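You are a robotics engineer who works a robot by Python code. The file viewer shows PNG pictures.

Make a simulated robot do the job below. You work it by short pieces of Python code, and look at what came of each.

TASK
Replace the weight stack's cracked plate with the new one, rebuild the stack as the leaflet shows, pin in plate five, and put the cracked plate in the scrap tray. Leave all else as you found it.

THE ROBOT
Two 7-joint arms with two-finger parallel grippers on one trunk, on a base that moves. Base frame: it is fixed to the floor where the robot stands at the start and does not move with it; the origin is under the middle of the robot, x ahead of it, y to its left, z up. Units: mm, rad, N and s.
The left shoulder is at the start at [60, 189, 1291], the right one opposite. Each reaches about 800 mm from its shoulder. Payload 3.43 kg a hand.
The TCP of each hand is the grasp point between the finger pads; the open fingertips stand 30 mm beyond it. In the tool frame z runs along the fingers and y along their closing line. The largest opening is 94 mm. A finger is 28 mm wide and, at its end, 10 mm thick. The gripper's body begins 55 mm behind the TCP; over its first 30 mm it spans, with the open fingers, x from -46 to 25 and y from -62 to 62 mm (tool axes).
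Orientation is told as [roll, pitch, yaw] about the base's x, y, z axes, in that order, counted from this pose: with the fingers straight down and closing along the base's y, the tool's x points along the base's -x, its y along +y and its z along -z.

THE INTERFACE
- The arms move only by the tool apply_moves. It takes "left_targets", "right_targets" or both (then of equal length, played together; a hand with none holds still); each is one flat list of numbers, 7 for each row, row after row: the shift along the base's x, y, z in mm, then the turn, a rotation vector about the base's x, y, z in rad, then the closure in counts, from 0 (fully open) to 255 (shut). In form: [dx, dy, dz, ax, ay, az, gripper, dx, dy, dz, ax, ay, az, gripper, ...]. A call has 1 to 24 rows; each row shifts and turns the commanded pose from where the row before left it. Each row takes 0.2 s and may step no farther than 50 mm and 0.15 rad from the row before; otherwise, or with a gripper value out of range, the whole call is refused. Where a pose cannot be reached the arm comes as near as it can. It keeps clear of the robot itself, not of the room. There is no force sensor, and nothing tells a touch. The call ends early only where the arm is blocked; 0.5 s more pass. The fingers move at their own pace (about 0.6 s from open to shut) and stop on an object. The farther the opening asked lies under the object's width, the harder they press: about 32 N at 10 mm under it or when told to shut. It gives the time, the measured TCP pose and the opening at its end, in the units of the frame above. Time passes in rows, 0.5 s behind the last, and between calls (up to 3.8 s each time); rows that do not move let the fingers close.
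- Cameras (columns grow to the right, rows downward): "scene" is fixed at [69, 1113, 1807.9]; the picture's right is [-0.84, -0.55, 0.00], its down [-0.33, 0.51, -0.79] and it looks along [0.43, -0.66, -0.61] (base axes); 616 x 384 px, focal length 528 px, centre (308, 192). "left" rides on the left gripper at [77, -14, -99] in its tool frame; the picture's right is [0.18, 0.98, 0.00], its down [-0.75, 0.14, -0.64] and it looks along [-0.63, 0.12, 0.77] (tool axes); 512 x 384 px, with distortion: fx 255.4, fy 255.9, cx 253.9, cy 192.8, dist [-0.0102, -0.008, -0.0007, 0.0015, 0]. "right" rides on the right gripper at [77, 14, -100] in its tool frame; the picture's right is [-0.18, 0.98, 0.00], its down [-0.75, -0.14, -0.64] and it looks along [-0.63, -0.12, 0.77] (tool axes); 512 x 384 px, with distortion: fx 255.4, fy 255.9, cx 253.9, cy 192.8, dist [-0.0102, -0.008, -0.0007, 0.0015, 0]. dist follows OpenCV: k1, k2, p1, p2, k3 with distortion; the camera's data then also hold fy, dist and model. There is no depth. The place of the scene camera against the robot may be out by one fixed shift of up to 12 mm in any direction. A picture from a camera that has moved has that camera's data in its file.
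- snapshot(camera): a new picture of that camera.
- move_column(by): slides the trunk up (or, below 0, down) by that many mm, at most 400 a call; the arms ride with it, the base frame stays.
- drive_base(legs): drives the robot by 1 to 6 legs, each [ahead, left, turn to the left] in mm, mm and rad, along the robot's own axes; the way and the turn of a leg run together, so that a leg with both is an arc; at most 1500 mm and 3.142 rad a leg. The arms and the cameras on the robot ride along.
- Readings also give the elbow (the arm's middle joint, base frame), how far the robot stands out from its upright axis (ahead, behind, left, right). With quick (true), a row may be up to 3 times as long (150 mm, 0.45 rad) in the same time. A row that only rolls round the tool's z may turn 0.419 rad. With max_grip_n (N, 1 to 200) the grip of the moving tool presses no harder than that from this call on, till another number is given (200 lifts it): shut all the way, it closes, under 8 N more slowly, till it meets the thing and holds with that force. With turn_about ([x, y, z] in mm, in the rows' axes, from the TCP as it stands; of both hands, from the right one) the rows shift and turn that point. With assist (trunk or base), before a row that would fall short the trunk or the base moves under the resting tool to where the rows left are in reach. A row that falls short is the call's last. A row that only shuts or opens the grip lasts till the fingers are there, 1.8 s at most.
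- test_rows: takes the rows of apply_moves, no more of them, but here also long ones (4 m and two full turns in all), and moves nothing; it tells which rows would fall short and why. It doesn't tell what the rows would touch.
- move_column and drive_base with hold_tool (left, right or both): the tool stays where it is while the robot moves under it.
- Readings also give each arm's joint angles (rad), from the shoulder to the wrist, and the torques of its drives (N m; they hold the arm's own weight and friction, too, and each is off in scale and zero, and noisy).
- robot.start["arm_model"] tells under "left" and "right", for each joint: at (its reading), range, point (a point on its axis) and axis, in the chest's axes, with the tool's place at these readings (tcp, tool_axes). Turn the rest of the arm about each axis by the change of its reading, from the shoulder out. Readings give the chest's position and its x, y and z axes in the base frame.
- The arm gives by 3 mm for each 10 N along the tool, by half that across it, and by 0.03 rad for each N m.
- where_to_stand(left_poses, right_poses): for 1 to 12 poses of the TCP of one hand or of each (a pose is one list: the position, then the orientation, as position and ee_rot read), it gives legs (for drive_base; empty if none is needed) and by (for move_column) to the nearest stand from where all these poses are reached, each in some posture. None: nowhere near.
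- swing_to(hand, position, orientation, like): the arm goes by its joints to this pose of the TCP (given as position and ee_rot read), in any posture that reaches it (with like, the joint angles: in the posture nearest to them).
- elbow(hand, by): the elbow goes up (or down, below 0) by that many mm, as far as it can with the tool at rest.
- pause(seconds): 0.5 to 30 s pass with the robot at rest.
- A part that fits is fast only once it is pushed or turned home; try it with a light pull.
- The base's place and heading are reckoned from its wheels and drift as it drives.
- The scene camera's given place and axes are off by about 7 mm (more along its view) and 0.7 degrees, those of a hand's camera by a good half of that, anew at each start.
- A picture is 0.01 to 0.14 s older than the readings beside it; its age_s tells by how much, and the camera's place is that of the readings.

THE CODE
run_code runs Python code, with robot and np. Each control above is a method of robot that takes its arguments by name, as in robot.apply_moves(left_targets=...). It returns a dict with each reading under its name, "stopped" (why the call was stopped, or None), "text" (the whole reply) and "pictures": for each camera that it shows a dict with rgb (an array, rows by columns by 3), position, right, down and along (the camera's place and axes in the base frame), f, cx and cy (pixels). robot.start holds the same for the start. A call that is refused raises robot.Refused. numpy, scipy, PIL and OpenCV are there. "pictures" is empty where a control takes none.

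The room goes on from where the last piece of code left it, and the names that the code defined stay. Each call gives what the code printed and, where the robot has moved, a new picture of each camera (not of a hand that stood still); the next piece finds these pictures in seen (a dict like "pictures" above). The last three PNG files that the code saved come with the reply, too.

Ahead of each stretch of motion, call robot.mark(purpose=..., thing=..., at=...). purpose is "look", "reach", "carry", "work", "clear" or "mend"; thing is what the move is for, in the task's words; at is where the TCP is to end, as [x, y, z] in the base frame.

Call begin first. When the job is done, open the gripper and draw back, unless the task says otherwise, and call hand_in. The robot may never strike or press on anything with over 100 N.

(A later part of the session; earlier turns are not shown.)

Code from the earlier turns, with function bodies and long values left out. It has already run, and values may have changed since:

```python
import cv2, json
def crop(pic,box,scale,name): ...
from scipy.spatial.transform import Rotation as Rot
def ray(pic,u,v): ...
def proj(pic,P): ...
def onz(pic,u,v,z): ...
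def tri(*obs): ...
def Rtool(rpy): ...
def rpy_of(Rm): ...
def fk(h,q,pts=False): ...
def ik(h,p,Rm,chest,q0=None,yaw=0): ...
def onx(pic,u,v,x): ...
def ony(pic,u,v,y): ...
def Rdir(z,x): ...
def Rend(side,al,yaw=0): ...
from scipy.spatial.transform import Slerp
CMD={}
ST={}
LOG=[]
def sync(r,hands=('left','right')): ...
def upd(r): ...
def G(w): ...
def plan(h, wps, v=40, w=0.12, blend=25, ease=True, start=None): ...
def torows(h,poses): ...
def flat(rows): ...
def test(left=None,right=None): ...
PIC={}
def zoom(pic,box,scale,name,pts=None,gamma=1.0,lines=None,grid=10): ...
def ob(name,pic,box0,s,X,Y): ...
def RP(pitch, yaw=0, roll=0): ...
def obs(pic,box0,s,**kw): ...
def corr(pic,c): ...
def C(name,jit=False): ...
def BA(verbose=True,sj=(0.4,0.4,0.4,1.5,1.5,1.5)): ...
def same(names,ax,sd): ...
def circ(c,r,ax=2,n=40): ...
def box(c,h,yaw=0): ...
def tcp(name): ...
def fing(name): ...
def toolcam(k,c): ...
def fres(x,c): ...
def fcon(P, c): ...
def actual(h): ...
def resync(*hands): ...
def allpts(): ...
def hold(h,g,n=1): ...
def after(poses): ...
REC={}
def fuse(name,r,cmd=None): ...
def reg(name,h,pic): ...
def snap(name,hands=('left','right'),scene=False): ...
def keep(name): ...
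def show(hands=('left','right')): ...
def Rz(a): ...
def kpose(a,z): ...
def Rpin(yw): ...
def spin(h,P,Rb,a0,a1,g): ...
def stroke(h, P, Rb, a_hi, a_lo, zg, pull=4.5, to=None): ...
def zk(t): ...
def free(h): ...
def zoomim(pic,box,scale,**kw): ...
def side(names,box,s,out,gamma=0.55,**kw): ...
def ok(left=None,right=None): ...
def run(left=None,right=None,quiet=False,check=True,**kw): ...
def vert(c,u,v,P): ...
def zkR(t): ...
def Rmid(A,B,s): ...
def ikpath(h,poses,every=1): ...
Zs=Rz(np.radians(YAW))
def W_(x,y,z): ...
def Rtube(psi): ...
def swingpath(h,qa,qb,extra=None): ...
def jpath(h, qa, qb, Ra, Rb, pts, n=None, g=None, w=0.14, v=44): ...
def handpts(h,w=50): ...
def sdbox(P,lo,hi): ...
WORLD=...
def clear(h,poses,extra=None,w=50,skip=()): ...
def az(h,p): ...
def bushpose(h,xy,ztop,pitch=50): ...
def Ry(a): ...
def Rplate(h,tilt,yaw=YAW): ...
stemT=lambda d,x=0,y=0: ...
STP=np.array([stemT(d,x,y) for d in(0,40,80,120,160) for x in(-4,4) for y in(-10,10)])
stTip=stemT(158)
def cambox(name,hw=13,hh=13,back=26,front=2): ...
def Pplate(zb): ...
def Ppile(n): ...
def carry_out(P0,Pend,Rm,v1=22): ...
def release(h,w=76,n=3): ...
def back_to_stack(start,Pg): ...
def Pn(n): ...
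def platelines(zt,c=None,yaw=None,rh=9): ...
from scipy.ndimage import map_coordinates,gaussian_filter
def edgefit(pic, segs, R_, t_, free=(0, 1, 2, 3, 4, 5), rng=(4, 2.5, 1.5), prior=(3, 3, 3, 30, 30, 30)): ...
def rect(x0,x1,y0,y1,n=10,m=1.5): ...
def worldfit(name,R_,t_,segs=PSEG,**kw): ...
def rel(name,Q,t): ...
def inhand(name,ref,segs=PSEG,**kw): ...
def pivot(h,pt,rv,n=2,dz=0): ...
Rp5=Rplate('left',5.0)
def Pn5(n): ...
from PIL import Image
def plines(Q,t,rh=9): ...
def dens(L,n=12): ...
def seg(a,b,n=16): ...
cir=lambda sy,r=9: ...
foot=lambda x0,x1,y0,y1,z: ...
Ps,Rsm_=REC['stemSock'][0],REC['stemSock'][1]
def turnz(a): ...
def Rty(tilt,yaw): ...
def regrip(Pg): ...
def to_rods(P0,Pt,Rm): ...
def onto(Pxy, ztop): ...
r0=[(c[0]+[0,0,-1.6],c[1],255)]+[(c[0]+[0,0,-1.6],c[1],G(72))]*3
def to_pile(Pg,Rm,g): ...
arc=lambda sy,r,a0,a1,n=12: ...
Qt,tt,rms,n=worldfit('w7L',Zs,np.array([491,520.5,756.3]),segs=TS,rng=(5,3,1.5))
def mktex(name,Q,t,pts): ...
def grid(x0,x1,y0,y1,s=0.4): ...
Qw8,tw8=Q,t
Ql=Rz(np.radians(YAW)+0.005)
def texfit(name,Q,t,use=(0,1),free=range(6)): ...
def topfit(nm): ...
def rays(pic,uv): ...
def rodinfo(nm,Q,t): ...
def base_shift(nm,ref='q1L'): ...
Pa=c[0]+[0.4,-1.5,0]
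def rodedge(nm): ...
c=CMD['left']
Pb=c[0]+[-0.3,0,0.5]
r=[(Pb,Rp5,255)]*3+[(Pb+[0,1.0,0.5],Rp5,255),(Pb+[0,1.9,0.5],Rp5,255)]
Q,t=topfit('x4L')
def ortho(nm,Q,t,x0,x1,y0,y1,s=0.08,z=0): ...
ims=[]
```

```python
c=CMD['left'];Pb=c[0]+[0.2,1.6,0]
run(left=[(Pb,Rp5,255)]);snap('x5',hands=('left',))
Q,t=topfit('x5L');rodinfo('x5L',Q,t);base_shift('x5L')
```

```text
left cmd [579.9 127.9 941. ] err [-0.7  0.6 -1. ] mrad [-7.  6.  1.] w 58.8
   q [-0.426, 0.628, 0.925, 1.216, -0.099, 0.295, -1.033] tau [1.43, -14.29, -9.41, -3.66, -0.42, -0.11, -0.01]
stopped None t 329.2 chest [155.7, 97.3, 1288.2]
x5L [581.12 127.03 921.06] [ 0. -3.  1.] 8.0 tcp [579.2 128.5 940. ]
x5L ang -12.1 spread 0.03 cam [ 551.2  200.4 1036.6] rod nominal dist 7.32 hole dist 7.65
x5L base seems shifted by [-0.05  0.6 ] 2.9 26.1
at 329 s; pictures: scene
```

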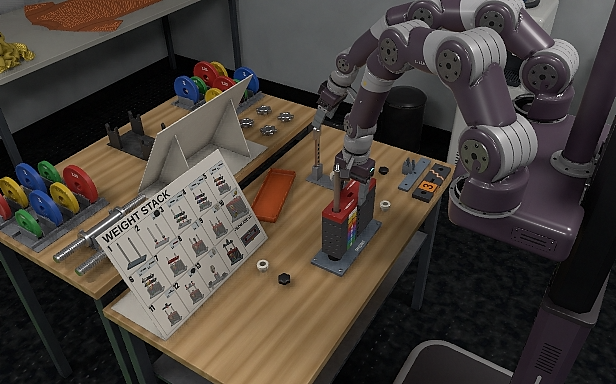

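```python
robot.mark(purpose='clear',thing='top plate',at=np.r_[Pb[:2],1110].tolist())
run(left=[(Pb,Rp5,G(72))]*2+[(Pb+[0,-1.5,4],Rp5,G(72))]);snap('x6')
Q,t=topfit('x6L');rodinfo('x6L',Q,t);base_shift('x6L')
print(stTip,STP.shape,STP[:40].round(1))
print({k:[np.round(v[0],1)] for k,v in REC.items()})
print([k for k in PIC if k.startswith('s')])
side(['s1R','s3R','s4R'],(190,0,320,200),4,'a.png')
zoom(C('x6R'),(190,0,320,160),6,'b.png',gamma=0.7)
```

```text
left cmd [579.9 126.4 945. ] err [0.3 0.5 1.3] mrad [-1.  2.  2.] w 71.6
   q [-0.433, 0.611, 0.927, 1.223, -0.126, 0.304, -1.004] tau [-0.23, -14.45, -8.71, -2.81, -0.04, 0.05, -0.02]
stopped None t 330.5 chest [155.3, 97.8, 1288.3]
x6L [581.51 126.48 921.44] [ 2. -5.  2.] 9.4 tcp [580.2 126.8 946.3]
x6L ang -9.8 spread 0.03 cam [ 551.7  198.2 1043.2] rod nominal dist 8.24 hole dist 8.12
x6L base seems shifted by [-0.09 -0.61] 2.8 26.1
[ 67.68   0.66 181.22] (20, 3) [[ 12.2  -9.5  33.2]
 [ 12.2  10.5  33.2]
 [  4.8  -9.5  36.2]
 [  4.8  10.5  36.2]
 [ 27.2  -9.4  70.3]
 [ 27.2  10.6  70.3]
 [ 19.7  -9.4  73.3]
 [ 19.8  10.6  73.3]
 [ 42.1  -9.4 107.4]
 [ 42.2  10.6 107.4]
 [ 34.7  -9.4 110.4]
 [ 34.8  10.6 110.4]
 [ 57.1  -9.4 144.5]
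 [ 57.2  10.6 144.5]
 [ 49.7  -9.4 147.5]
 [ 49.7  10.6 147.5]
 [ 72.1  -9.3 181.6]
 [ 72.1  10.7 181.6]
 [ 64.7  -9.3 184.6]
 [ 64.7  10.7 184.6]]
{'pul': [array([ 590.3,  127.8, 1137. ])], 'pulStand': [array([729.2, -95.6, 823.1])], 'pulBar': [array([ 591.8,  127.1, 1137.3])], 'knobLtab': [array([650. , 345. , 772.8])], 'knobRtab': [array([ 650., -240.,  773.])], 'bar': [array([ 605.6,  126.7, 1098. ])], 'barTab': [array([ 580. , -285. ,  788.3])], 'pin': [array([525.3, 124.9, 847.9])], 'bushL': [array([570.9, 204.1, 952.6])], 'pinTube': [array([ 638.2, -113.8,  829.9])], 'bushLtab': [array([714.9, 338.9, 788.1])], 'bushR': [array([571.9,  46.2, 951.9])], 'bushRtab': [array([549.5, -70.6, 786.7])], 'stem': [array([574.4, 125.8, 955.8])], 'stemSock': [array([818.2, -94.5, 938.8])], 'top': [array([580. , 125.8, 939.3])], 'p1pile': [array([492.2, 519.4, 789.7])], 'p2': [array([580.2, 125.8, 907.9])], 'p2pile': [array([491.2, 518.9, 807.3])], 'crackTab': [array([ 485.5, -270. ,  776. ])]}
['s0R', 's1R', 's2R', 's3L', 's3R', 's3S', 's4L', 's4R', 's4S', 's5L', 's5R', 's5S', 's6R', 's7R', 's7S']
at 331 s; pictures: scene, left, a.png, b.png
```

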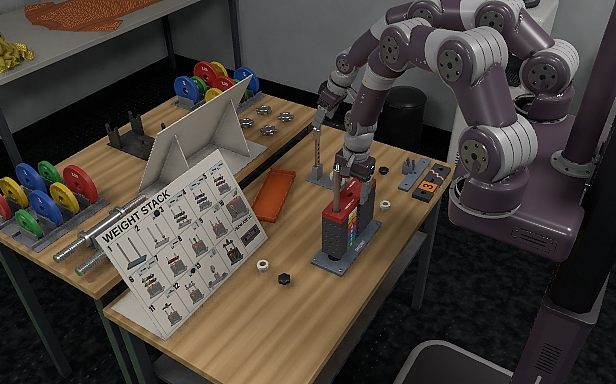

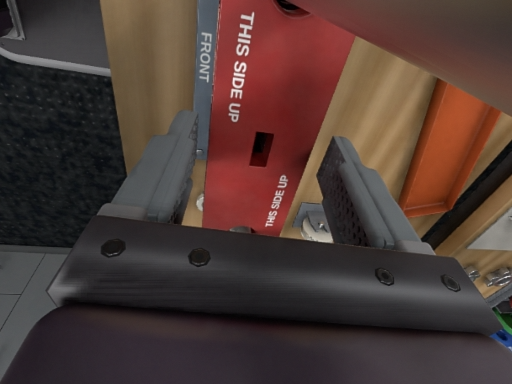

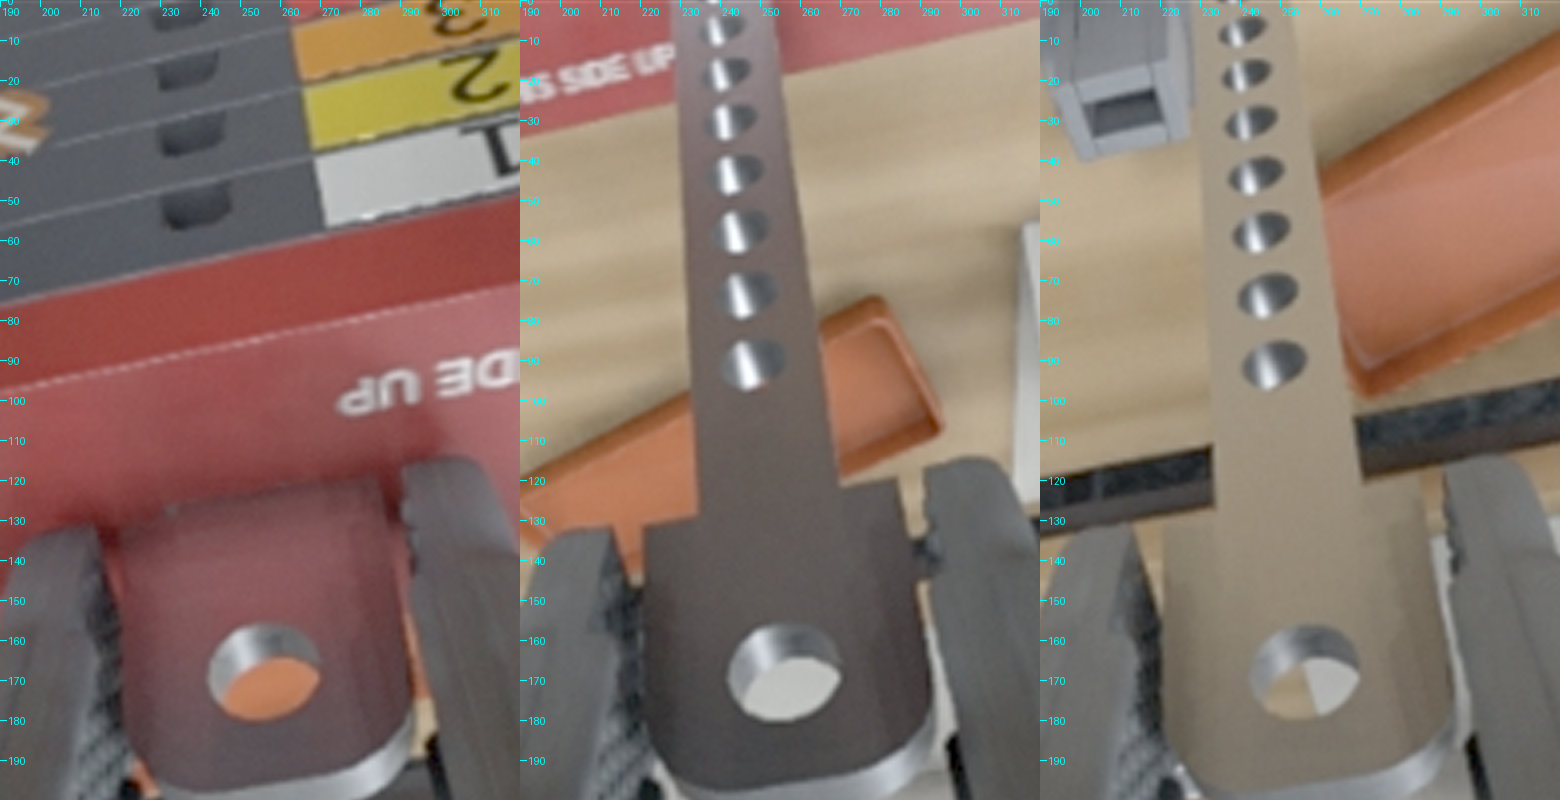

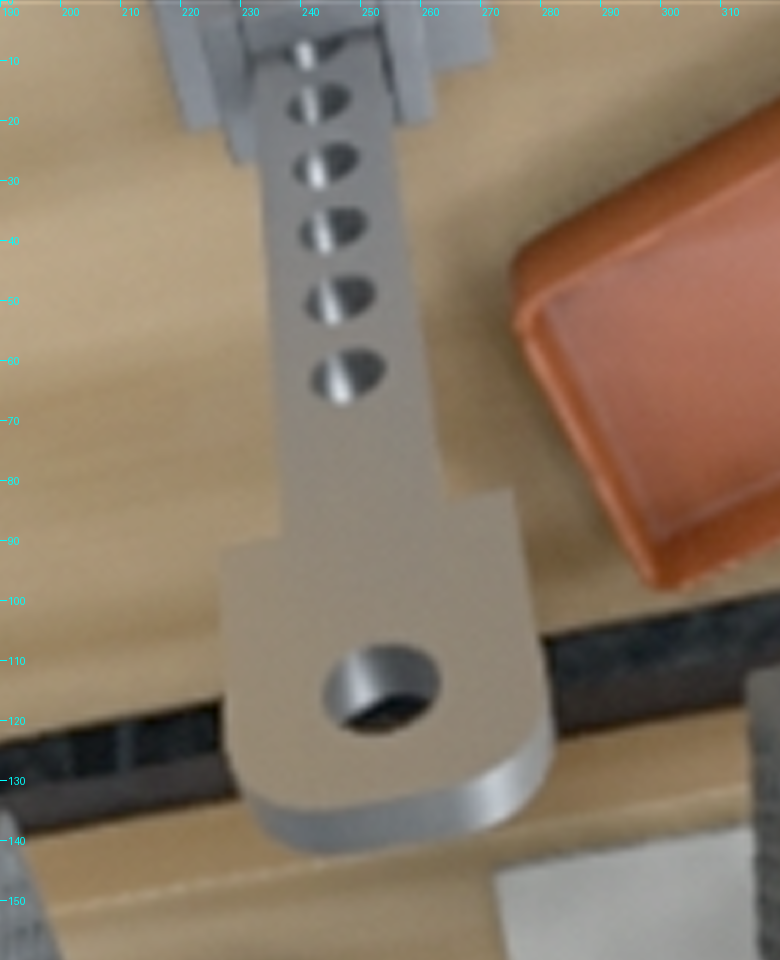

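```python
p1,R1=tcp('s1R');SR=(R1.T@Zs,R1.T@(W_(0,0,921.3)-p1));print(SR[1],p1)
def onplane(pic,u,v,Q,t,x=-4):
    c=np.array(pic['position']);d=onz(pic,u,v,c[2]-300)-c;cl=Q.T@(c-t);dl=Q.T@d;return cl+dl*(x-cl[0])/dl[0]
for nm in('s1R','s3R'):
    p,Rm=tcp(nm);Q,t=Rm@SR[0],p+Rm@SR[1]
    print(nm,[onplane(C(nm),u,v,Q,t).round(1)[1:].tolist() for u,v in[(256,168),(242,170),(270,166),(256,156),(256,180),(220.5,131),(284,119.5),(248.3,91),(240.5,92),(256.5,90),(247,73.5),(245,57.7),(243.7,43.5),(242.5,30.3),(241.3,18.3),(234.5,128),(269.5,120)]])
```

```text
[ 8.47  0.53 34.73] [576.25 125.83 956.68]
s1R [[-0.5, 29.6], [-7.5, 29.4], [6.4, 29.7], [0.0, 22.4], [-1.1, 36.3], [-18.1, 1.8], [16.9, 1.9], [-0.7, -25.2], [-5.4, -25.6], [4.2, -24.6], [-0.5, -40.9], [-0.8, -56.8], [-0.8, -72.3], [-0.8, -88.0], [-0.8, -103.7], [-10.2, 1.5], [9.2, 0.4]]
s3R [[-0.5, 29.6], [-7.5, 29.4], [6.4, 29.7], [0.0, 22.4], [-1.1, 36.3], [-18.1, 1.8], [16.9, 1.9], [-0.7, -25.2], [-5.4, -25.6], [4.2, -24.6], [-0.5, -40.9], [-0.8, -56.8], [-0.8, -72.3], [-0.8, -88.0], [-0.8, -103.7], [-10.2, 1.5], [9.2, 0.4]]
at 331 s; pictures: none, as the robot has not moved
```

```python
cyz=lambda z,r,n=13:np.array([[-4,r*np.cos(a),z+r*np.sin(a)] for a in np.linspace(0,6.283,n)])
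def stemsegs(k=7,zmin=-125):
    S=[seg([-4,s*10,-4],[-4,s*10,zmin],30) for s in(-1,1)]+[seg([-4,s*11.5,0],[-4,s*16.5,0],4) for s in(-1,1)]+[cyz(28.5,7,17)]+[cyz(-27-16*i,4.9) for i in range(k)]
    return S
def stemfit(nm,Q,t,k=7,zmin=-125,head=False,**kw):
    S=stemsegs(k,zmin)+([seg([-4,s*18,2],[-4,s*18,28],8) for s in(-1,1)] if head else [])
    Q,t,rms,n=edgefit(C(nm),S,Q,t,**kw);print(nm,'head',t.round(2),'tip',(t+Q@[0,0,-158]).round(2),(1000*Rot.from_matrix(Zs.T@Q).as_rotvec()).round(0),rms,n);return Q,t,S
for nm in('s3R','s4R'):
    p,Rm=tcp(nm);Q,t,S=stemfit(nm,Rm@SR[0],p+Rm@SR[1]+[0,-0.5,1.3]);SR2=rel(nm,Q,t);print(SR2[1].round(2),p.round(1))
zoom(C('s4R'),(190,0,320,200),4,'a.png',lines=[s@Q.T+t for s in S],gamma=0.7)
p,Rm=REC['stemSock'][:2];Q0,t0=Rm@SR2[0],p+Rm@SR2[1];print(t0)
Qs,ts,S=stemfit('x6R',Q0,t0,k=5,zmin=-95,head=True,rng=(6,4,2.5,1.5),prior=(5,5,5,40,40,40))
zoom(C('x6R'),(190,0,320,160),5,'b.png',lines=[s@Qs.T+ts for s in S],gamma=0.7)
```

```text
s3R head [ 582.38  125.42 1083.42] tip [581.98 125.16 925.43] [-2.  3. 21.] 0.35 135
[ 6.98 -0.15 35.54] [ 575.6  125.6 1119. ]
s4R head [ 774.93  -53.13 1000.06] tip [777.07 -53.83 842.07] [ -5. -13.   5.] 0.31 129
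[ 8.11  0.09 33.66] [ 769.8  -53.2 1034.3]
[823.26 -94.3  904.52]
x6R head [824.11 -94.55 903.85] tip [823.98 -94.73 745.85] [-1.  1.  3.] 0.3 120
at 331 s; pictures: a.png, b.png
```

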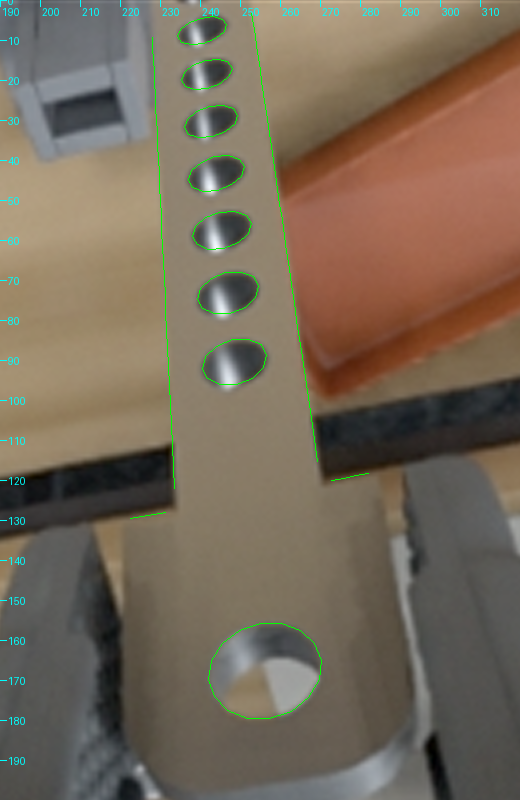

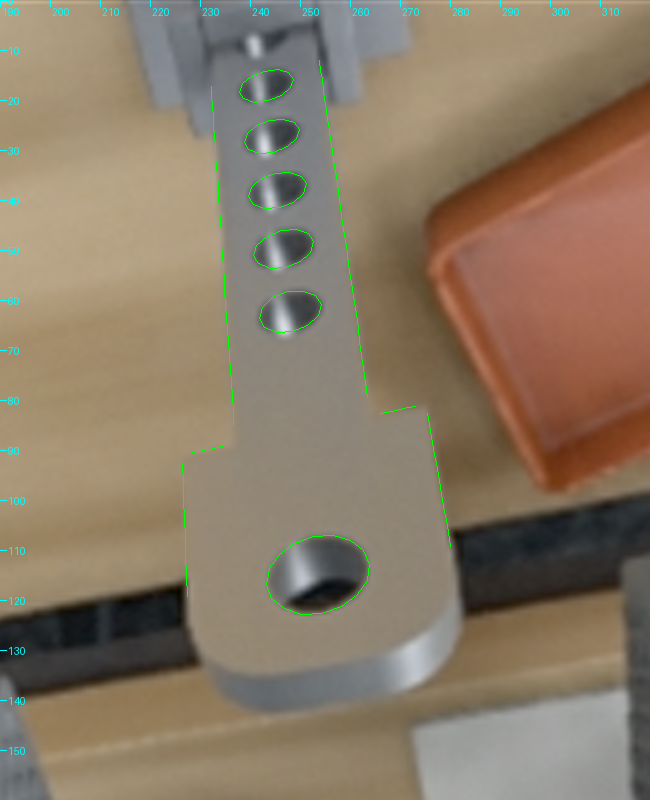

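```python
Pb_,Rb_=REC['bushLtab'][:2]
c=CMD['left']
up=plan('left',[(np.r_[c[0][:2],1000.],)],v=30,ease=False)
sl=Slerp([0,1],Rot.from_matrix([c[1],Rb_]))
Pw=Pb_-25*Rb_[:,2]+[0,0,35]
rl=up+plan('left',[(np.r_[c[0][:2],1122.],),([610,290,1115],sl(0.3).as_matrix()),([680,332,960],sl(0.9).as_matrix(),G(54)),(Pw,Rb_,G(54))],v=40,w=0.13,blend=30,start=after(up))
ikpath('left',rl,3);clear('left',rl,w=60)
rr=plan('right',[(Ps+[-0.3,0,-0.3]-12*Rsm_[:,2],)],v=16);rr+=plan('right',[(Ps+[-0.3,0,-0.3],)],v=6,ease=False,start=after(rr));rr+=[(rr[-1][0],Rsm_,255)]*4
print(len(rl),len(rr),ok(rl,rr))
```

```text
1 [580. 126. 972.] [-0.43  0.53  0.92  1.28 -0.11  0.34 -1.02] 0.0 cam [ 555.  213. 1079.]
4 [ 580.  126. 1059.] [-0.43  0.31  0.86  1.41 -0.08  0.5  -1.06] 0.0 cam [ 555.  213. 1166.]
7 [ 590.  180. 1120.] [-0.27  0.09  0.84  1.54  0.01  0.5  -1.14] 0.0 cam [ 545.  269. 1218.]
10 [ 611.  286. 1110.] [ 0.08 -0.04  1.05  1.51  0.46  0.33 -1.56] 0.0 cam [ 527.  368. 1186.]
13 [ 636.  306. 1057.] [ 0.14 -0.15  1.58  1.08  1.    0.23 -1.81] 0.0 cam [ 520.  364. 1108.]
16 [ 661.  321. 1002.] [ 0.15  0.1   1.66  0.91  2.45  0.26 -2.93] 0.0 cam [ 526.  344. 1029.]
19 [684. 333. 932.] [ 0.16  0.51  1.66  0.58  2.83  0.43 -3.  ] 9.1 cam [545. 321. 941.]
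22 [696. 337. 839.] [ 0.16  1.11  1.56  0.03  2.86  0.43 -2.93] 14.5 cam [559. 309. 842.]
clearance {'plates': (34.5, 1), 'rodR': (21.3, 2), 'rodL': (7.0, 1)}
TEST: left hand would fall short: row 18, 20 (row 18: joint 3, 7 at its end (1 is at the shoulder); short by 22.0 mm and 0.122 rad; another posture of the arm reaches the last pose; with assist the robot looks for a place from which the rows are in reach)
22 11 False
at 331 s; pictures: scene
```

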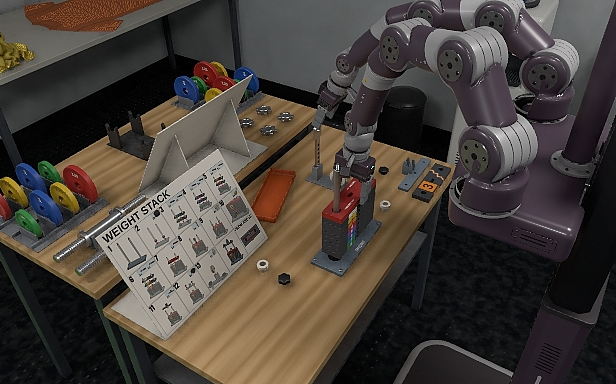

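```python
print(az('left',Pb_),az('left',REC['bushL'][0]),az('right',REC['bushR'][0]),az('right',REC['bushRtab'][0]))
for k in('bushL','bushLtab','bushR','bushRtab'):
    R_=REC[k][1];print(k,R_[:,2].round(3),R_[:,1].round(3))
pA=np.array([625,300,1110.]);pB=np.array([665,325,985.])
rl=up+plan('left',[(np.r_[c[0][:2],1122.],),([600,225,1122],Rty(5,-48)),(pA,RP(8,az('left',pA))),(pB,RP(30,az('left',pB)),G(54)),(Pw,Rb_,G(54))],v=40,w=0.14,blend=25,start=after(up))
ikpath('left',rl,2);clear('left',rl,w=60);print(len(rl),ok(rl,rr))
```

```text
5.738954682124994 -13.284321341846557 20.73148088830294 3.2210402155004867
bushL [ 0.74 -0.18 -0.64] [0.23 0.97 0.  ]
bushLtab [ 0.76  0.08 -0.64] [-0.1   0.99  0.  ]
bushR [ 0.72  0.27 -0.64] [-0.36  0.93  0.  ]
bushRtab [ 0.77  0.04 -0.64] [-0.06  1.    0.  ]
1 [580. 126. 972.] [-0.43  0.53  0.92  1.28 -0.11  0.34 -1.02] 0.0 cam [ 555.  213. 1079.]
3 [ 580.  126. 1020.] [-0.43  0.4   0.89  1.36 -0.09  0.42 -1.04] 0.0 cam [ 555.  213. 1126.]
5 [ 580.  126. 1098.] [-0.43  0.22  0.82  1.44 -0.07  0.58 -1.07] 0.0 cam [ 555.  213. 1205.]
7 [ 585.  152. 1122.] [-0.36  0.16  0.8   1.47 -0.05  0.63 -0.96] 0.0 cam [ 544.  235. 1227.]
9 [ 593.  190. 1122.] [-0.26  0.14  0.81  1.49 -0.04  0.62 -0.8 ] 0.0 cam [ 531.  261. 1225.]
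11 [ 601.  226. 1122.] [-0.16  0.14  0.81  1.49 -0.02  0.61 -0.64] 0.0 cam [ 521.  280. 1223.]
13 [ 609.  251. 1118.] [-0.09  0.15  0.81  1.48 -0.01  0.59 -0.44] 0.0 cam [ 515.  284. 1217.]
15 [ 616.  274. 1114.] [-0.03  0.17  0.82  1.46 -0.    0.57 -0.24] 0.0 cam [ 516.  284. 1211.]
17 [ 625.  298. 1107.] [ 0.03  0.2   0.82  1.44  0.    0.55 -0.03] 0.0 cam [ 524.  282. 1203.]
19 [ 646.  313. 1043.] [ 0.06  0.28  0.97  1.4   0.    0.14 -0.01] 0.0 cam [ 529.  292. 1115.]
21 [668. 326. 969.] [ 0.09  0.5   1.09  1.26 -0.01 -0.26  0.01] 0.0 cam [ 538.  301. 1014.]
23 [685. 333. 893.] [ 0.1   0.84  1.12  1.01 -0.01 -0.57  0.  ] 0.0 cam [549. 305. 913.]
25 [696. 337. 839.] [ 0.11  1.14  1.05  0.79 -0.01 -0.72  0.  ] 0.0 cam [559. 309. 842.]
clearance {'plates': (34.5, 1), 'rodR': (21.3, 2), 'rodL': (7.0, 1)}
25 True
at 331 s; pictures: scene
```

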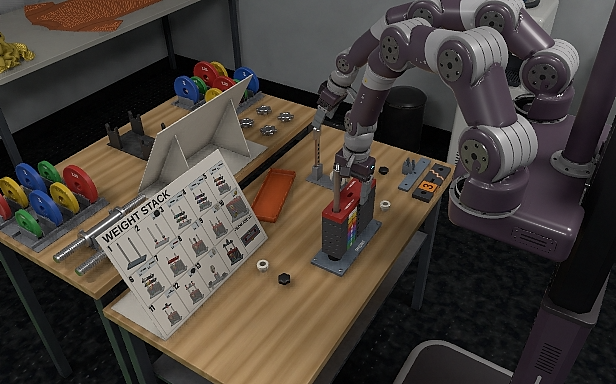

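```python
robot.mark(purpose='reach',thing='stem',at=Ps.tolist())
run(left=rl,right=rr);snap('x7',scene=True)
p,Rm=tcp('x7R');Q,t,S=stemfit('x7R',Qs,ts,k=5,zmin=-95);print(rel('x7R',Q,t)[1].round(2))
side(['s4R','x7R'],(190,0,320,200),4,'a.png')
```

```text
left cmd [695.9 337.  839.2] err [ 1.2  0.4 -0.8] mrad [-4. -5.  2.] w 54.4
   q [0.103, 1.152, 1.033, 0.81, -0.005, -0.731, 0.007] tau [-0.35, -15.01, -6.63, -2.77, 0.02, -0.73, -0.04]
right cmd [817.9 -94.5 938.5] err [1.3 1.7 1.7] mrad [-2.  2. -2.] w 39.7
   q [0.009, 1.253, 0.401, 0.663, 0.016, 0.438, -0.035] tau [0.16, -18.77, -9.91, -5.03, 0.15, -0.26, -0.05]
stopped None t 337.6 chest [154.2, 98.4, 1289.7]
x7R head [825.17 -93.12 903.26] tip [824.3  -94.7  745.27] [-10.   6. -17.] 0.28 114
[ 8.24 -0.4  36.52]
at 338 s; pictures: scene, right, left, a.png
```

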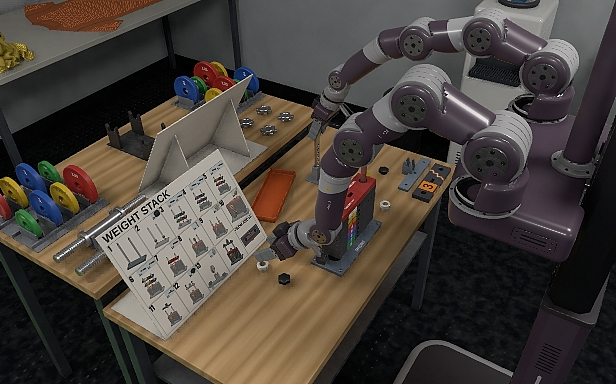

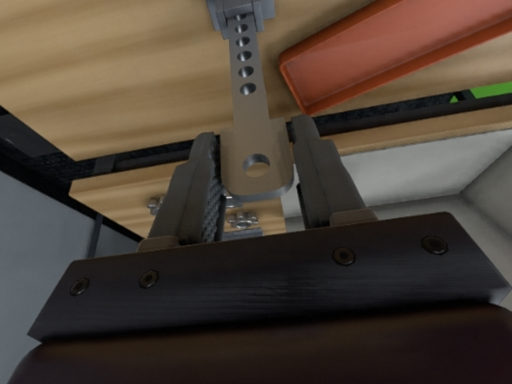

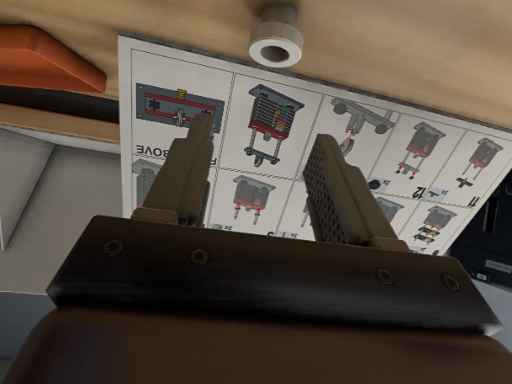

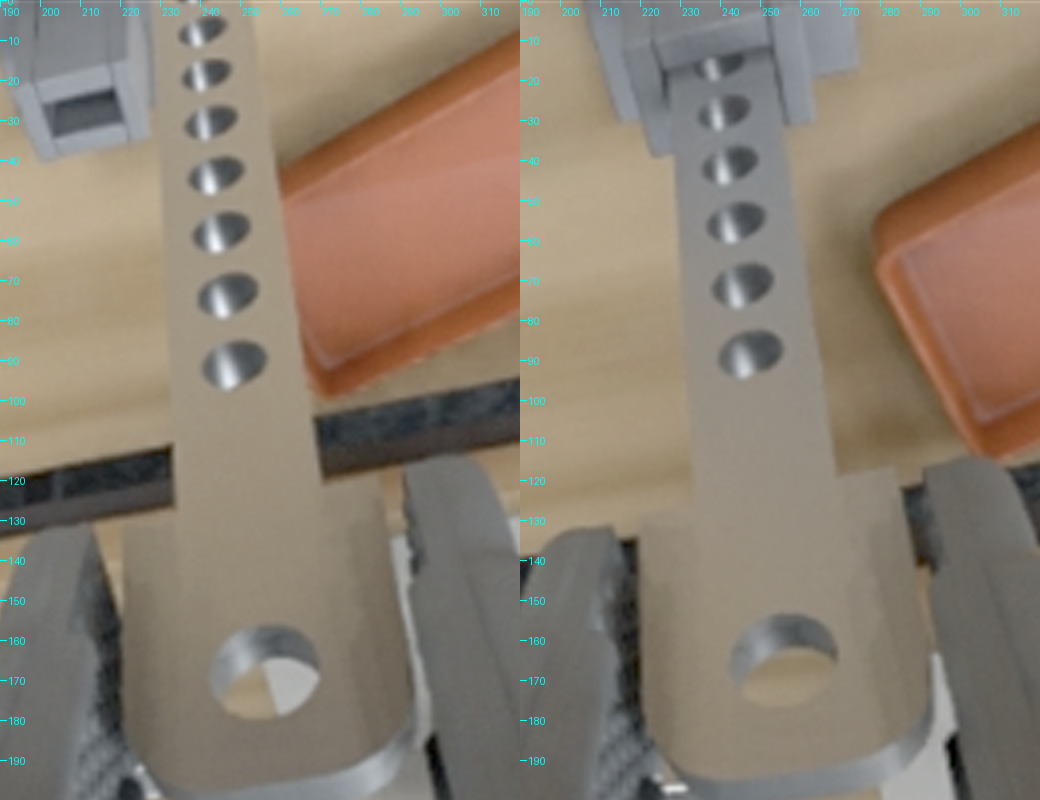

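```python
WORLD['plates']=(WORLD['plates'][0],[WORLD['plates'][1][0],WORLD['plates'][1][1],921.3]);print(WORLD['plates'])
c=CMD['right'];Pst=REC['stem'][0]
a=plan('right',[(c[0]+[0,0,62],)],v=16,ease=False)
b=plan('right',[(c[0]+[0,0,85],),([760,20,1120],),([670,118,1148],),(Pst+[0,0,186],),(Pst+[0,0,172],)],v=36,blend=35,start=after(a))
clear('right',b,extra=STP+[0,0,2],w=40);ikpath('right',a+b,3)
robot.mark(purpose='carry',thing='stem',at=Pst.tolist())
run(right=a+b);snap('x8',hands=('right',),scene=True)
p,Rm=tcp('x8R');Q,t,S=stemfit('x8R',Rm@SR2[0],p+Rm@(SR2[1]+[0,0,2]));SRn=rel('x8R',Q,t);print(SRn[1].round(2))
side(['s3R','x8R'],(190,0,320,200),4,'a.png')
```

```text
([552, 26, 778], [612, 228, 921.3])
clearance {'sock': (22.7, 1), 'plates': (9.3, 14)}
1 [818. -94. 954.] [ 0.01  1.22  0.41  0.69  0.02  0.44 -0.04] 0.0 cam [ 696.  -82. 1022.]
4 [ 818.  -94. 1000.] [ 0.01  1.07  0.44  0.77  0.02  0.48 -0.04] 0.0 cam [ 696.  -82. 1068.]
7 [ 796.  -52. 1060.] [-0.08  0.83  0.51  0.94 -0.05  0.48  0.1 ] 0.0 cam [ 674.  -39. 1128.]
10 [ 758.   20. 1116.] [-0.23  0.6   0.56  1.1  -0.16  0.51  0.34] 0.0 cam [ 636.   32. 1184.]
13 [ 694.   92. 1140.] [-0.42  0.4   0.65  1.24 -0.31  0.51  0.65] 0.0 cam [ 572.  104. 1208.]
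16 [ 607.  123. 1144.] [-0.59  0.15  0.81  1.44 -0.48  0.46  0.98] 0.0 cam [ 485.  136. 1212.]
right cmd [ 574.4  125.8 1127.8] err [1.8 0.8 0.9] mrad [ 0.  3. -1.] w 39.7
   q [-0.644, 0.073, 0.88, 1.518, -0.574, 0.415, 1.129] tau [0.6, -12.03, -11.34, -6.73, -0.14, -0.45, -0.01]
stopped None t 342.3 chest [154.3, 99.9, 1288.3]
x8R head [ 583.48  126.3  1091.08] tip [583.03 125.21 933.08] [-7.  3. 11.] 0.35 135
[ 7.26 -0.45 37.61]
at 342 s; pictures: scene, right, a.png
```

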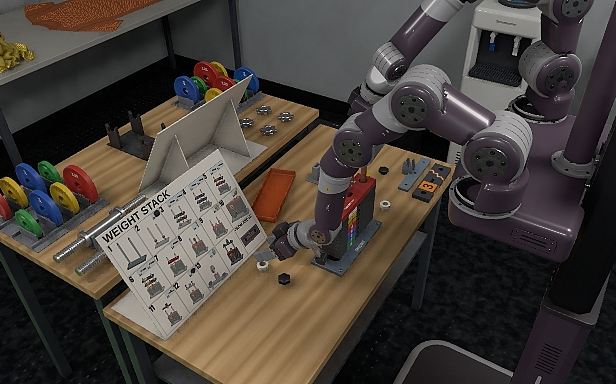

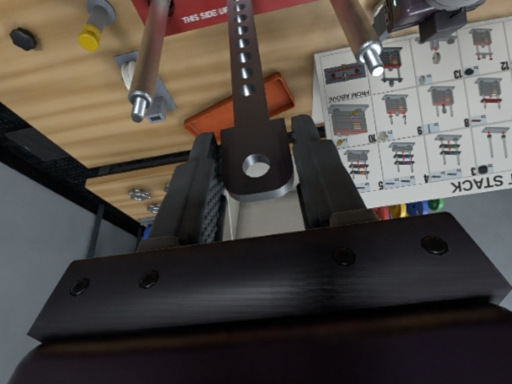

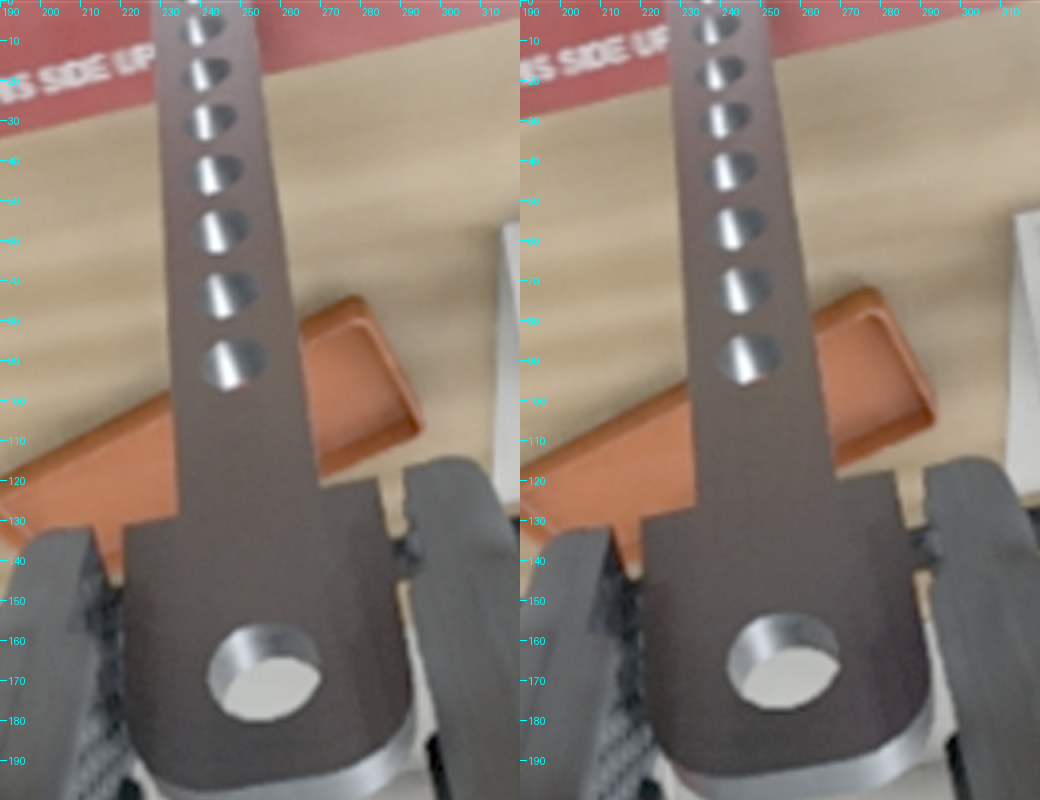

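```python
def feed(h,P,zs,v,tol=3.2,fit=None):
    for z,vv in zip(zs,v):
        run(**{h:plan(h,[(np.r_[P[:2],z],)],v=vv,ease=False)},quiet=True,check=False)
        e=np.array(ST[h+'_position'] if h+'_position' in ST else LOG[-1][h+'_position'])-CMD[h][0]
        print('z',round(z,1),'err',e.round(1),'tau',np.round(ST[h+'_torques'],1) if h+'_torques' in ST else '')
        if e[2]>tol: print('resistance');return False
    return True
print([k for k in ST.keys()])
```

```text
['stopped', 'text', 'clock', 'left_position', 'left_ee_rot', 'left_grip_width', 'left_joint angles', 'left_joint torques', 'left_elbow', 'right_position', 'right_ee_rot', 'right_grip_width', 'right_joint angles', 'right_joint torques', 'right_elbow', 'trunk travel left (down, up)', 'robot x, y, heading', 'stands out', 'chest position', 'chest axes', 'arm_model', "left joints allow a turn about the tool's z of", "right joints allow a turn about the tool's z of", 'right hand out of reach, approached as far as the arm can']
at 342 s; pictures: none, as the robot has not moved
```

```python
def feed(h,P,zs,v,tol=3.5):
    for z,vv in zip(zs,v):
        run(**{h:plan(h,[(np.r_[P[:2],z],)],v=vv,ease=False)},quiet=True,check=False)
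        e=actual(h)[0]-CMD[h][0]
        print('z',round(z,1),'err',e.round(1),'tau',ST[h+'_joint torques'])
        if e[2]>tol: print('resistance');return False
    return True
Pi=Pst+[-1.3,0.2,0]
r=plan('right',[(np.r_[Pi[:2],1121.],)],v=5,ease=False);r+=plan('right',[(np.r_[Pi[:2],1106.],)],v=4,ease=False,start=after(r))
run(right=r);snap('x9',hands=('right',))
p,Rm=tcp('x9R');Q,t,S=stemfit('x9R',Rm@SRn[0],p+Rm@SRn[1]);print(rel('x9R',Q,t)[1].round(2))
```

```text
right cmd [ 573.1  126.  1106. ] err [0.9 1.9 1.5] mrad [ 2. -1.  0.] w 39.7
   q [-0.648, 0.089, 0.948, 1.482, -0.651, 0.375, 1.215] tau [0.52, -12.0, -10.54, -5.89, -0.21, -0.15, -0.01]
stopped None t 344.0 chest [154.3, 100.1, 1288.3]
x9R head [ 580.36  127.83 1070.63] tip [581.59 126.87 912.64] [-6. -8. 40.] 0.34 136
[ 7.95 -0.21 36.56]
at 344 s; pictures: scene, right
```

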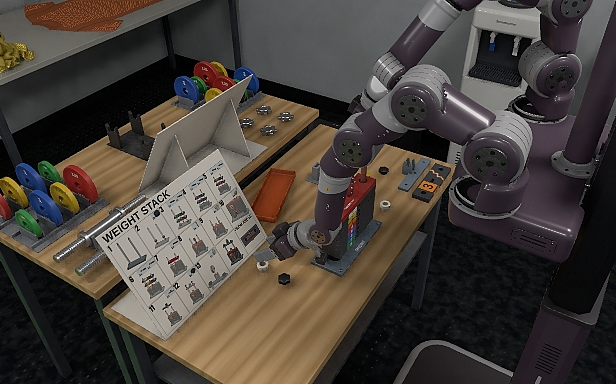

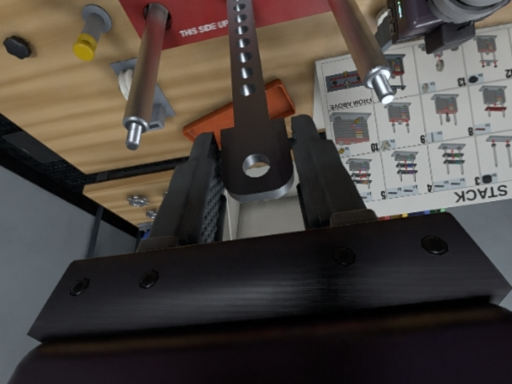

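```python
Pi=Pi+[0.3,-0.6,0]
good=feed('right',Pi,[1086,1058,1026,994,966],[6,8,10,10,9])
snap('y0',hands=('right',));show(('right',))
side(['s1R','y0R'],(150,0,350,200),3,'a.png')
```

```text
z 1086 err [1.4 1.1 0.4] tau [1.06, -13.37, -11.01, -4.83, -0.19, 0.33, -0.18]
z 1058 err [0.5 0.5 1.3] tau [0.7, -12.08, -10.29, -4.32, -0.16, 1.1, -0.17]
z 1026 err [0.7 0.6 0.9] tau [0.87, -12.54, -10.42, -3.85, -0.13, 1.12, -0.16]
z 994 err [0.3 0.8 0.8] tau [1.02, -12.95, -10.22, -3.94, -0.08, 1.1, -0.11]
z 966 err [0.3 0.3 1.5] tau [1.26, -13.98, -9.49, -3.58, -0.11, 0.95, -0.08]
right cmd [573.4 125.4 966. ] err [0.3 0.3 1.5] mrad [ 2.  1. -1.] w 39.7
   q [-0.642, 0.319, 1.375, 0.986, -1.016, 0.26, 1.592] tau [1.26, -13.98, -9.49, -3.58, -0.11, 0.95, -0.08]
stopped None t 349.9 chest [154.6, 101.2, 1289.1]
at 350 s; pictures: scene, right, a.png
```

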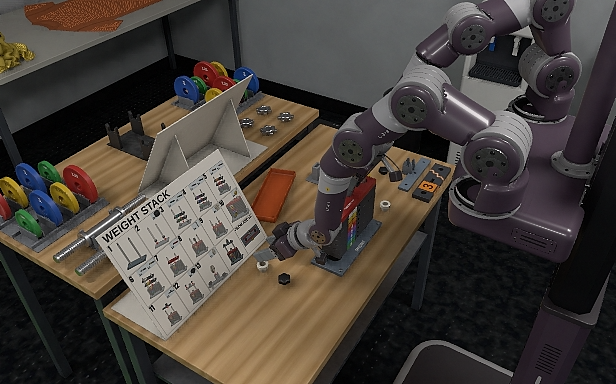

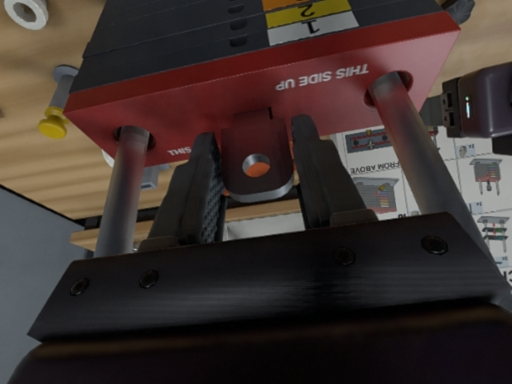

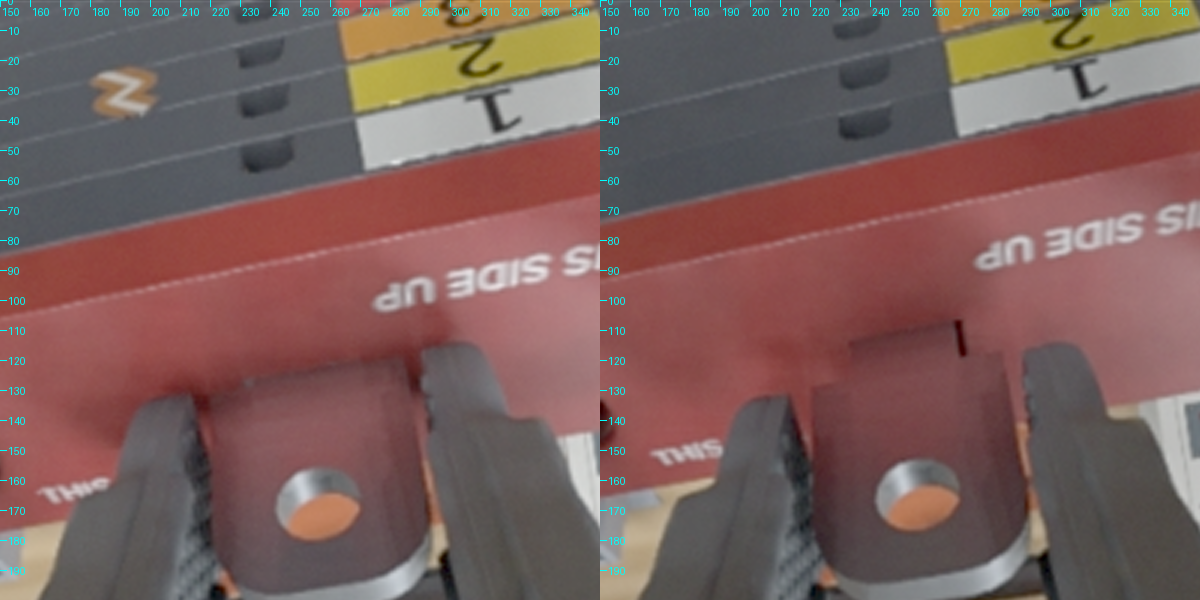

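```python
good=feed('right',Pi+[0.5,0,0],[955.6],[3.6])
snap('y1',hands=('right',));show(('right',))
side(['s1R','y1R'],(150,0,350,200),3,'a.png')
```

```text
z 955.6 err [1.  0.4 2.1] tau [0.87, -11.0, -8.11, -2.91, -0.01, 0.95, -0.07]
right cmd [573.9 125.4 955.6] err [1.  0.4 2.1] mrad [ 2. -4.  0.] w 39.7
   q [-0.642, 0.347, 1.398, 0.941, -1.033, 0.26, 1.611] tau [0.87, -11.0, -8.11, -2.91, -0.01, 0.95, -0.07]
stopped None t 350.7 chest [154.2, 100.9, 1289.3]
at 351 s; pictures: scene, right, a.png
```

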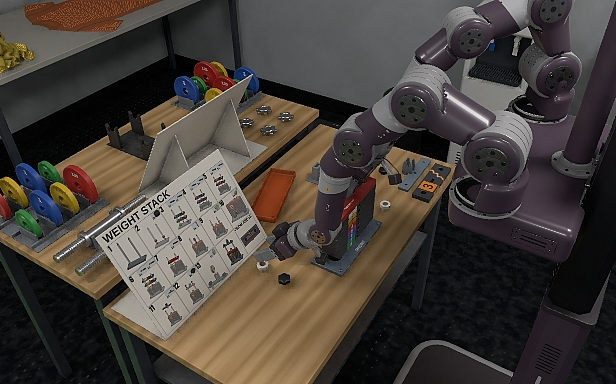

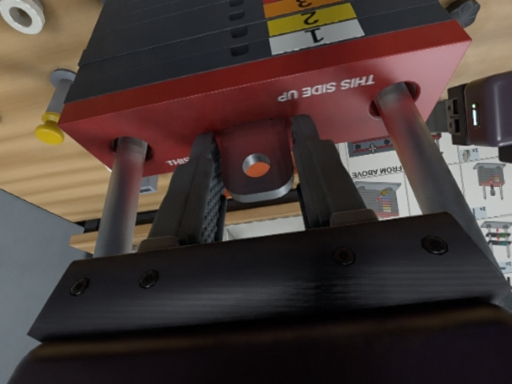

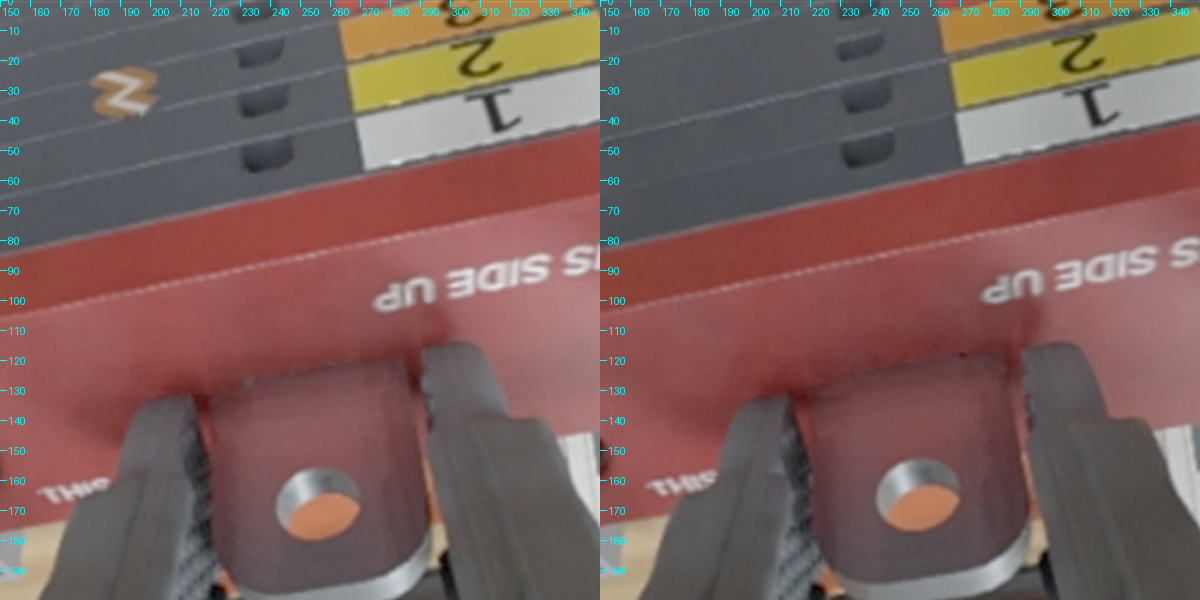

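```python
def bushc(key):
    p,Rm=REC[key][:2];u=Rm[:,2].copy();u[2]=0;u/=np.linalg.norm(u);return p-3*u+Rm@[14,0,30]-[0,0,1.6]
cxy=lambda r,z=0,a0=0,a1=6.283,n=25:np.array([[r*np.cos(a),r*np.sin(a),z] for a in np.linspace(a0,a1,n)])
print({k:bushc(k).round(1) for k in('bushL','bushLtab','bushR','bushRtab')})
def bushfit(nm,c0,file=None,segs=None,free=(0,1),box=None):
    S=segs or [cxy(16,0,-1.9,1.9),cxy(9.3)]
    Q,t,rms,n=edgefit(C(nm),S,np.eye(3),np.array(c0,float),free=free,rng=(6,3,1.5));print(nm,t.round(2),rms,n)
    if file:
        uv=proj(C(nm),t[None])[0];b=box or (int(uv[0]-50),int(uv[1]-55),int(uv[0]+50),int(uv[1]+45))
        zoom(C(nm),b,7,file,lines=[s@Q.T+t for s in S+[cxy(16),cxy(11,-23)]],gamma=0.8)
    return t
snap('y2')
tb=bushfit('y2L',bushc('bushLtab'),'a.png')
c=CMD['right'];Pr_,Rr_=REC['bushRtab'][:2];PwR=Pr_-25*Rr_[:,2]+[0,0,35]
pB=np.array([520,45,1020.]);pC=np.array([525,-45,930.])
r0=[(c[0]+[0,0,1],c[1],G(56))]*2
rr=r0+plan('right',[(c[0]-42*c[1][:,2],),([512,122,1018],),(pB,RP(8,az('right',pB))),(pC,RP(30,az('right',pC)),G(54)),(PwR,Rr_,G(54))],v=34,w=0.13,blend=22,start=after(r0))
WORLD['stem']=([577,108,921],[586,145,966]);WORLD['crack']=([456,-372,741],[520,-168,758])
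ikpath('right',rr,1);clear('right',rr,w=56);print(ok(None,rr))
```

```text
{'bushL': array([581.5, 201.6, 921. ]), 'bushLtab': array([725.8, 340. , 756.5]), 'bushR': array([582.2,  50.1, 920.3]), 'bushRtab': array([560.5, -70. , 755.1])}
y2L [730.62 341.37 756.48] 0.64 15
Traceback (most recent call last):
  File "code147", line 13, in <module>
    tb=bushfit('y2L',bushc('bushLtab'),'a.png')
  File "code147", line 9, in bushfit
    uv=proj(C(nm),t[None])[0];b=box or (int(uv[0]-50),int(uv[1]-55),int(uv[0]+50),int(uv[1]+45))
                                            ~~^^^
IndexError: invalid index to scalar variable.
at 351 s; pictures: none, as the robot has not moved
```

```python
def bushfit(nm,c0,file=None,segs=None,free=(0,1),box=None):
    S=segs or [cxy(16,0,-1.9,1.9),cxy(9.3)]
    Q,t,rms,n=edgefit(C(nm),S,np.eye(3),np.array(c0,float),free=free,rng=(6,3,1.5));print(nm,t.round(2),rms,n)
    if file:
        uv=np.ravel(proj(C(nm),t));b=box or (int(uv[0]-50),int(uv[1]-55),int(uv[0]+50),int(uv[1]+45))
        zoom(C(nm),b,7,file,lines=[s@Q.T+t for s in S+[cxy(16),cxy(11,-23)]],gamma=0.8)
    return t
tb=bushfit('y2L',bushc('bushLtab')+[0,0,7.5],'a.png')
c=CMD['right'];Pr_,Rr_=REC['bushRtab'][:2];PwR=Pr_-25*Rr_[:,2]+[0,0,35]
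pB=np.array([520,45,1020.]);pC=np.array([525,-45,930.])
r0=[(c[0]+[0,0,1],c[1],G(56))]*2
rr=r0+plan('right',[(c[0]-42*c[1][:,2],),([512,122,1018],),(pB,RP(8,az('right',pB))),(pC,RP(30,az('right',pC)),G(54)),(PwR,Rr_,G(54))],v=34,w=0.13,blend=22,start=after(r0))
WORLD['stem']=([577,108,921],[586,145,966]);WORLD['crack']=([456,-372,741],[520,-168,758])
ikpath('right',rr,1);clear('right',rr,w=56);print(ok(None,rr))
```

```text
y2L [726.25 341.55 763.98] 0.72 47
1 [574. 125. 957.] [-0.64  0.36  1.4   0.94 -1.03  0.26  1.61] 0.0 cam [ 452.  138. 1025.]
2 [574. 125. 957.] [-0.64  0.36  1.4   0.94 -1.03  0.26  1.61] 0.0 cam [ 452.  138. 1025.]
3 [567. 125. 972.] [-0.65  0.29  1.39  1.   -1.01  0.27  1.6 ] 0.0 cam [ 446.  138. 1040.]
4 [549. 124. 998.] [-0.69  0.15  1.41  1.13 -0.99  0.28  1.61] 0.0 cam [ 427.  137. 1066.]
5 [ 521.  121. 1013.] [-0.73 -0.01  1.47  1.22 -1.    0.3   1.66] 0.0 cam [ 399.  134. 1081.]
6 [ 514.  106. 1018.] [-0.68  0.    1.36  1.38 -0.98  0.22  1.52] 0.0 cam [ 395.  109. 1092.]
7 [ 516.   84. 1019.] [-0.58  0.13  1.12  1.57 -0.98  0.13  1.33] 0.0 cam [ 403.   76. 1101.]
8 [ 518.   63. 1020.] [-0.48  0.33  0.79  1.8  -1.02  0.05  1.18] 0.0 cam [ 412.   43. 1109.]
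9 [ 520.   41. 1014.] [-0.4   0.44  0.64  1.9  -1.1   0.    1.1 ] 0.0 cam [ 419.   14. 1107.]
10 [522.  17. 992.] [-0.34  0.5   0.66  1.97  0.05 -0.25 -0.05] 0.0 cam [ 410.   -5. 1074.]
11 [523.  -7. 968.] [-0.27  0.55  0.76  1.95  0.03 -0.48 -0.03] 0.0 cam [ 403.  -23. 1038.]
12 [524. -31. 944.] [-0.19  0.63  0.85  1.9   0.01 -0.7  -0.01] 0.0 cam [ 397.  -40. 1001.]
13 [526. -49. 916.] [-0.13  0.75  0.94  1.8   0.   -0.92 -0.  ] 0.0 cam [393. -51. 959.]
14 [528. -58. 883.] [-0.1   0.91  1.    1.65  0.   -1.12 -0.01] 0.0 cam [390. -58. 910.]
15 [530. -68. 851.] [-0.06  1.1   1.03  1.47 -0.   -1.29 -0.  ] 0.0 cam [390. -63. 861.]
16 [530. -72. 838.] [-0.05  1.18  1.04  1.39 -0.01 -1.34 -0.  ] 0.0 cam [390. -65. 841.]
clearance {'plates': (2.2, 1), 'rodR': (14.4, 1), 'rodL': (16.2, 2), 'stem': (9.9, 2)}
True
at 351 s; pictures: scene, a.png
```

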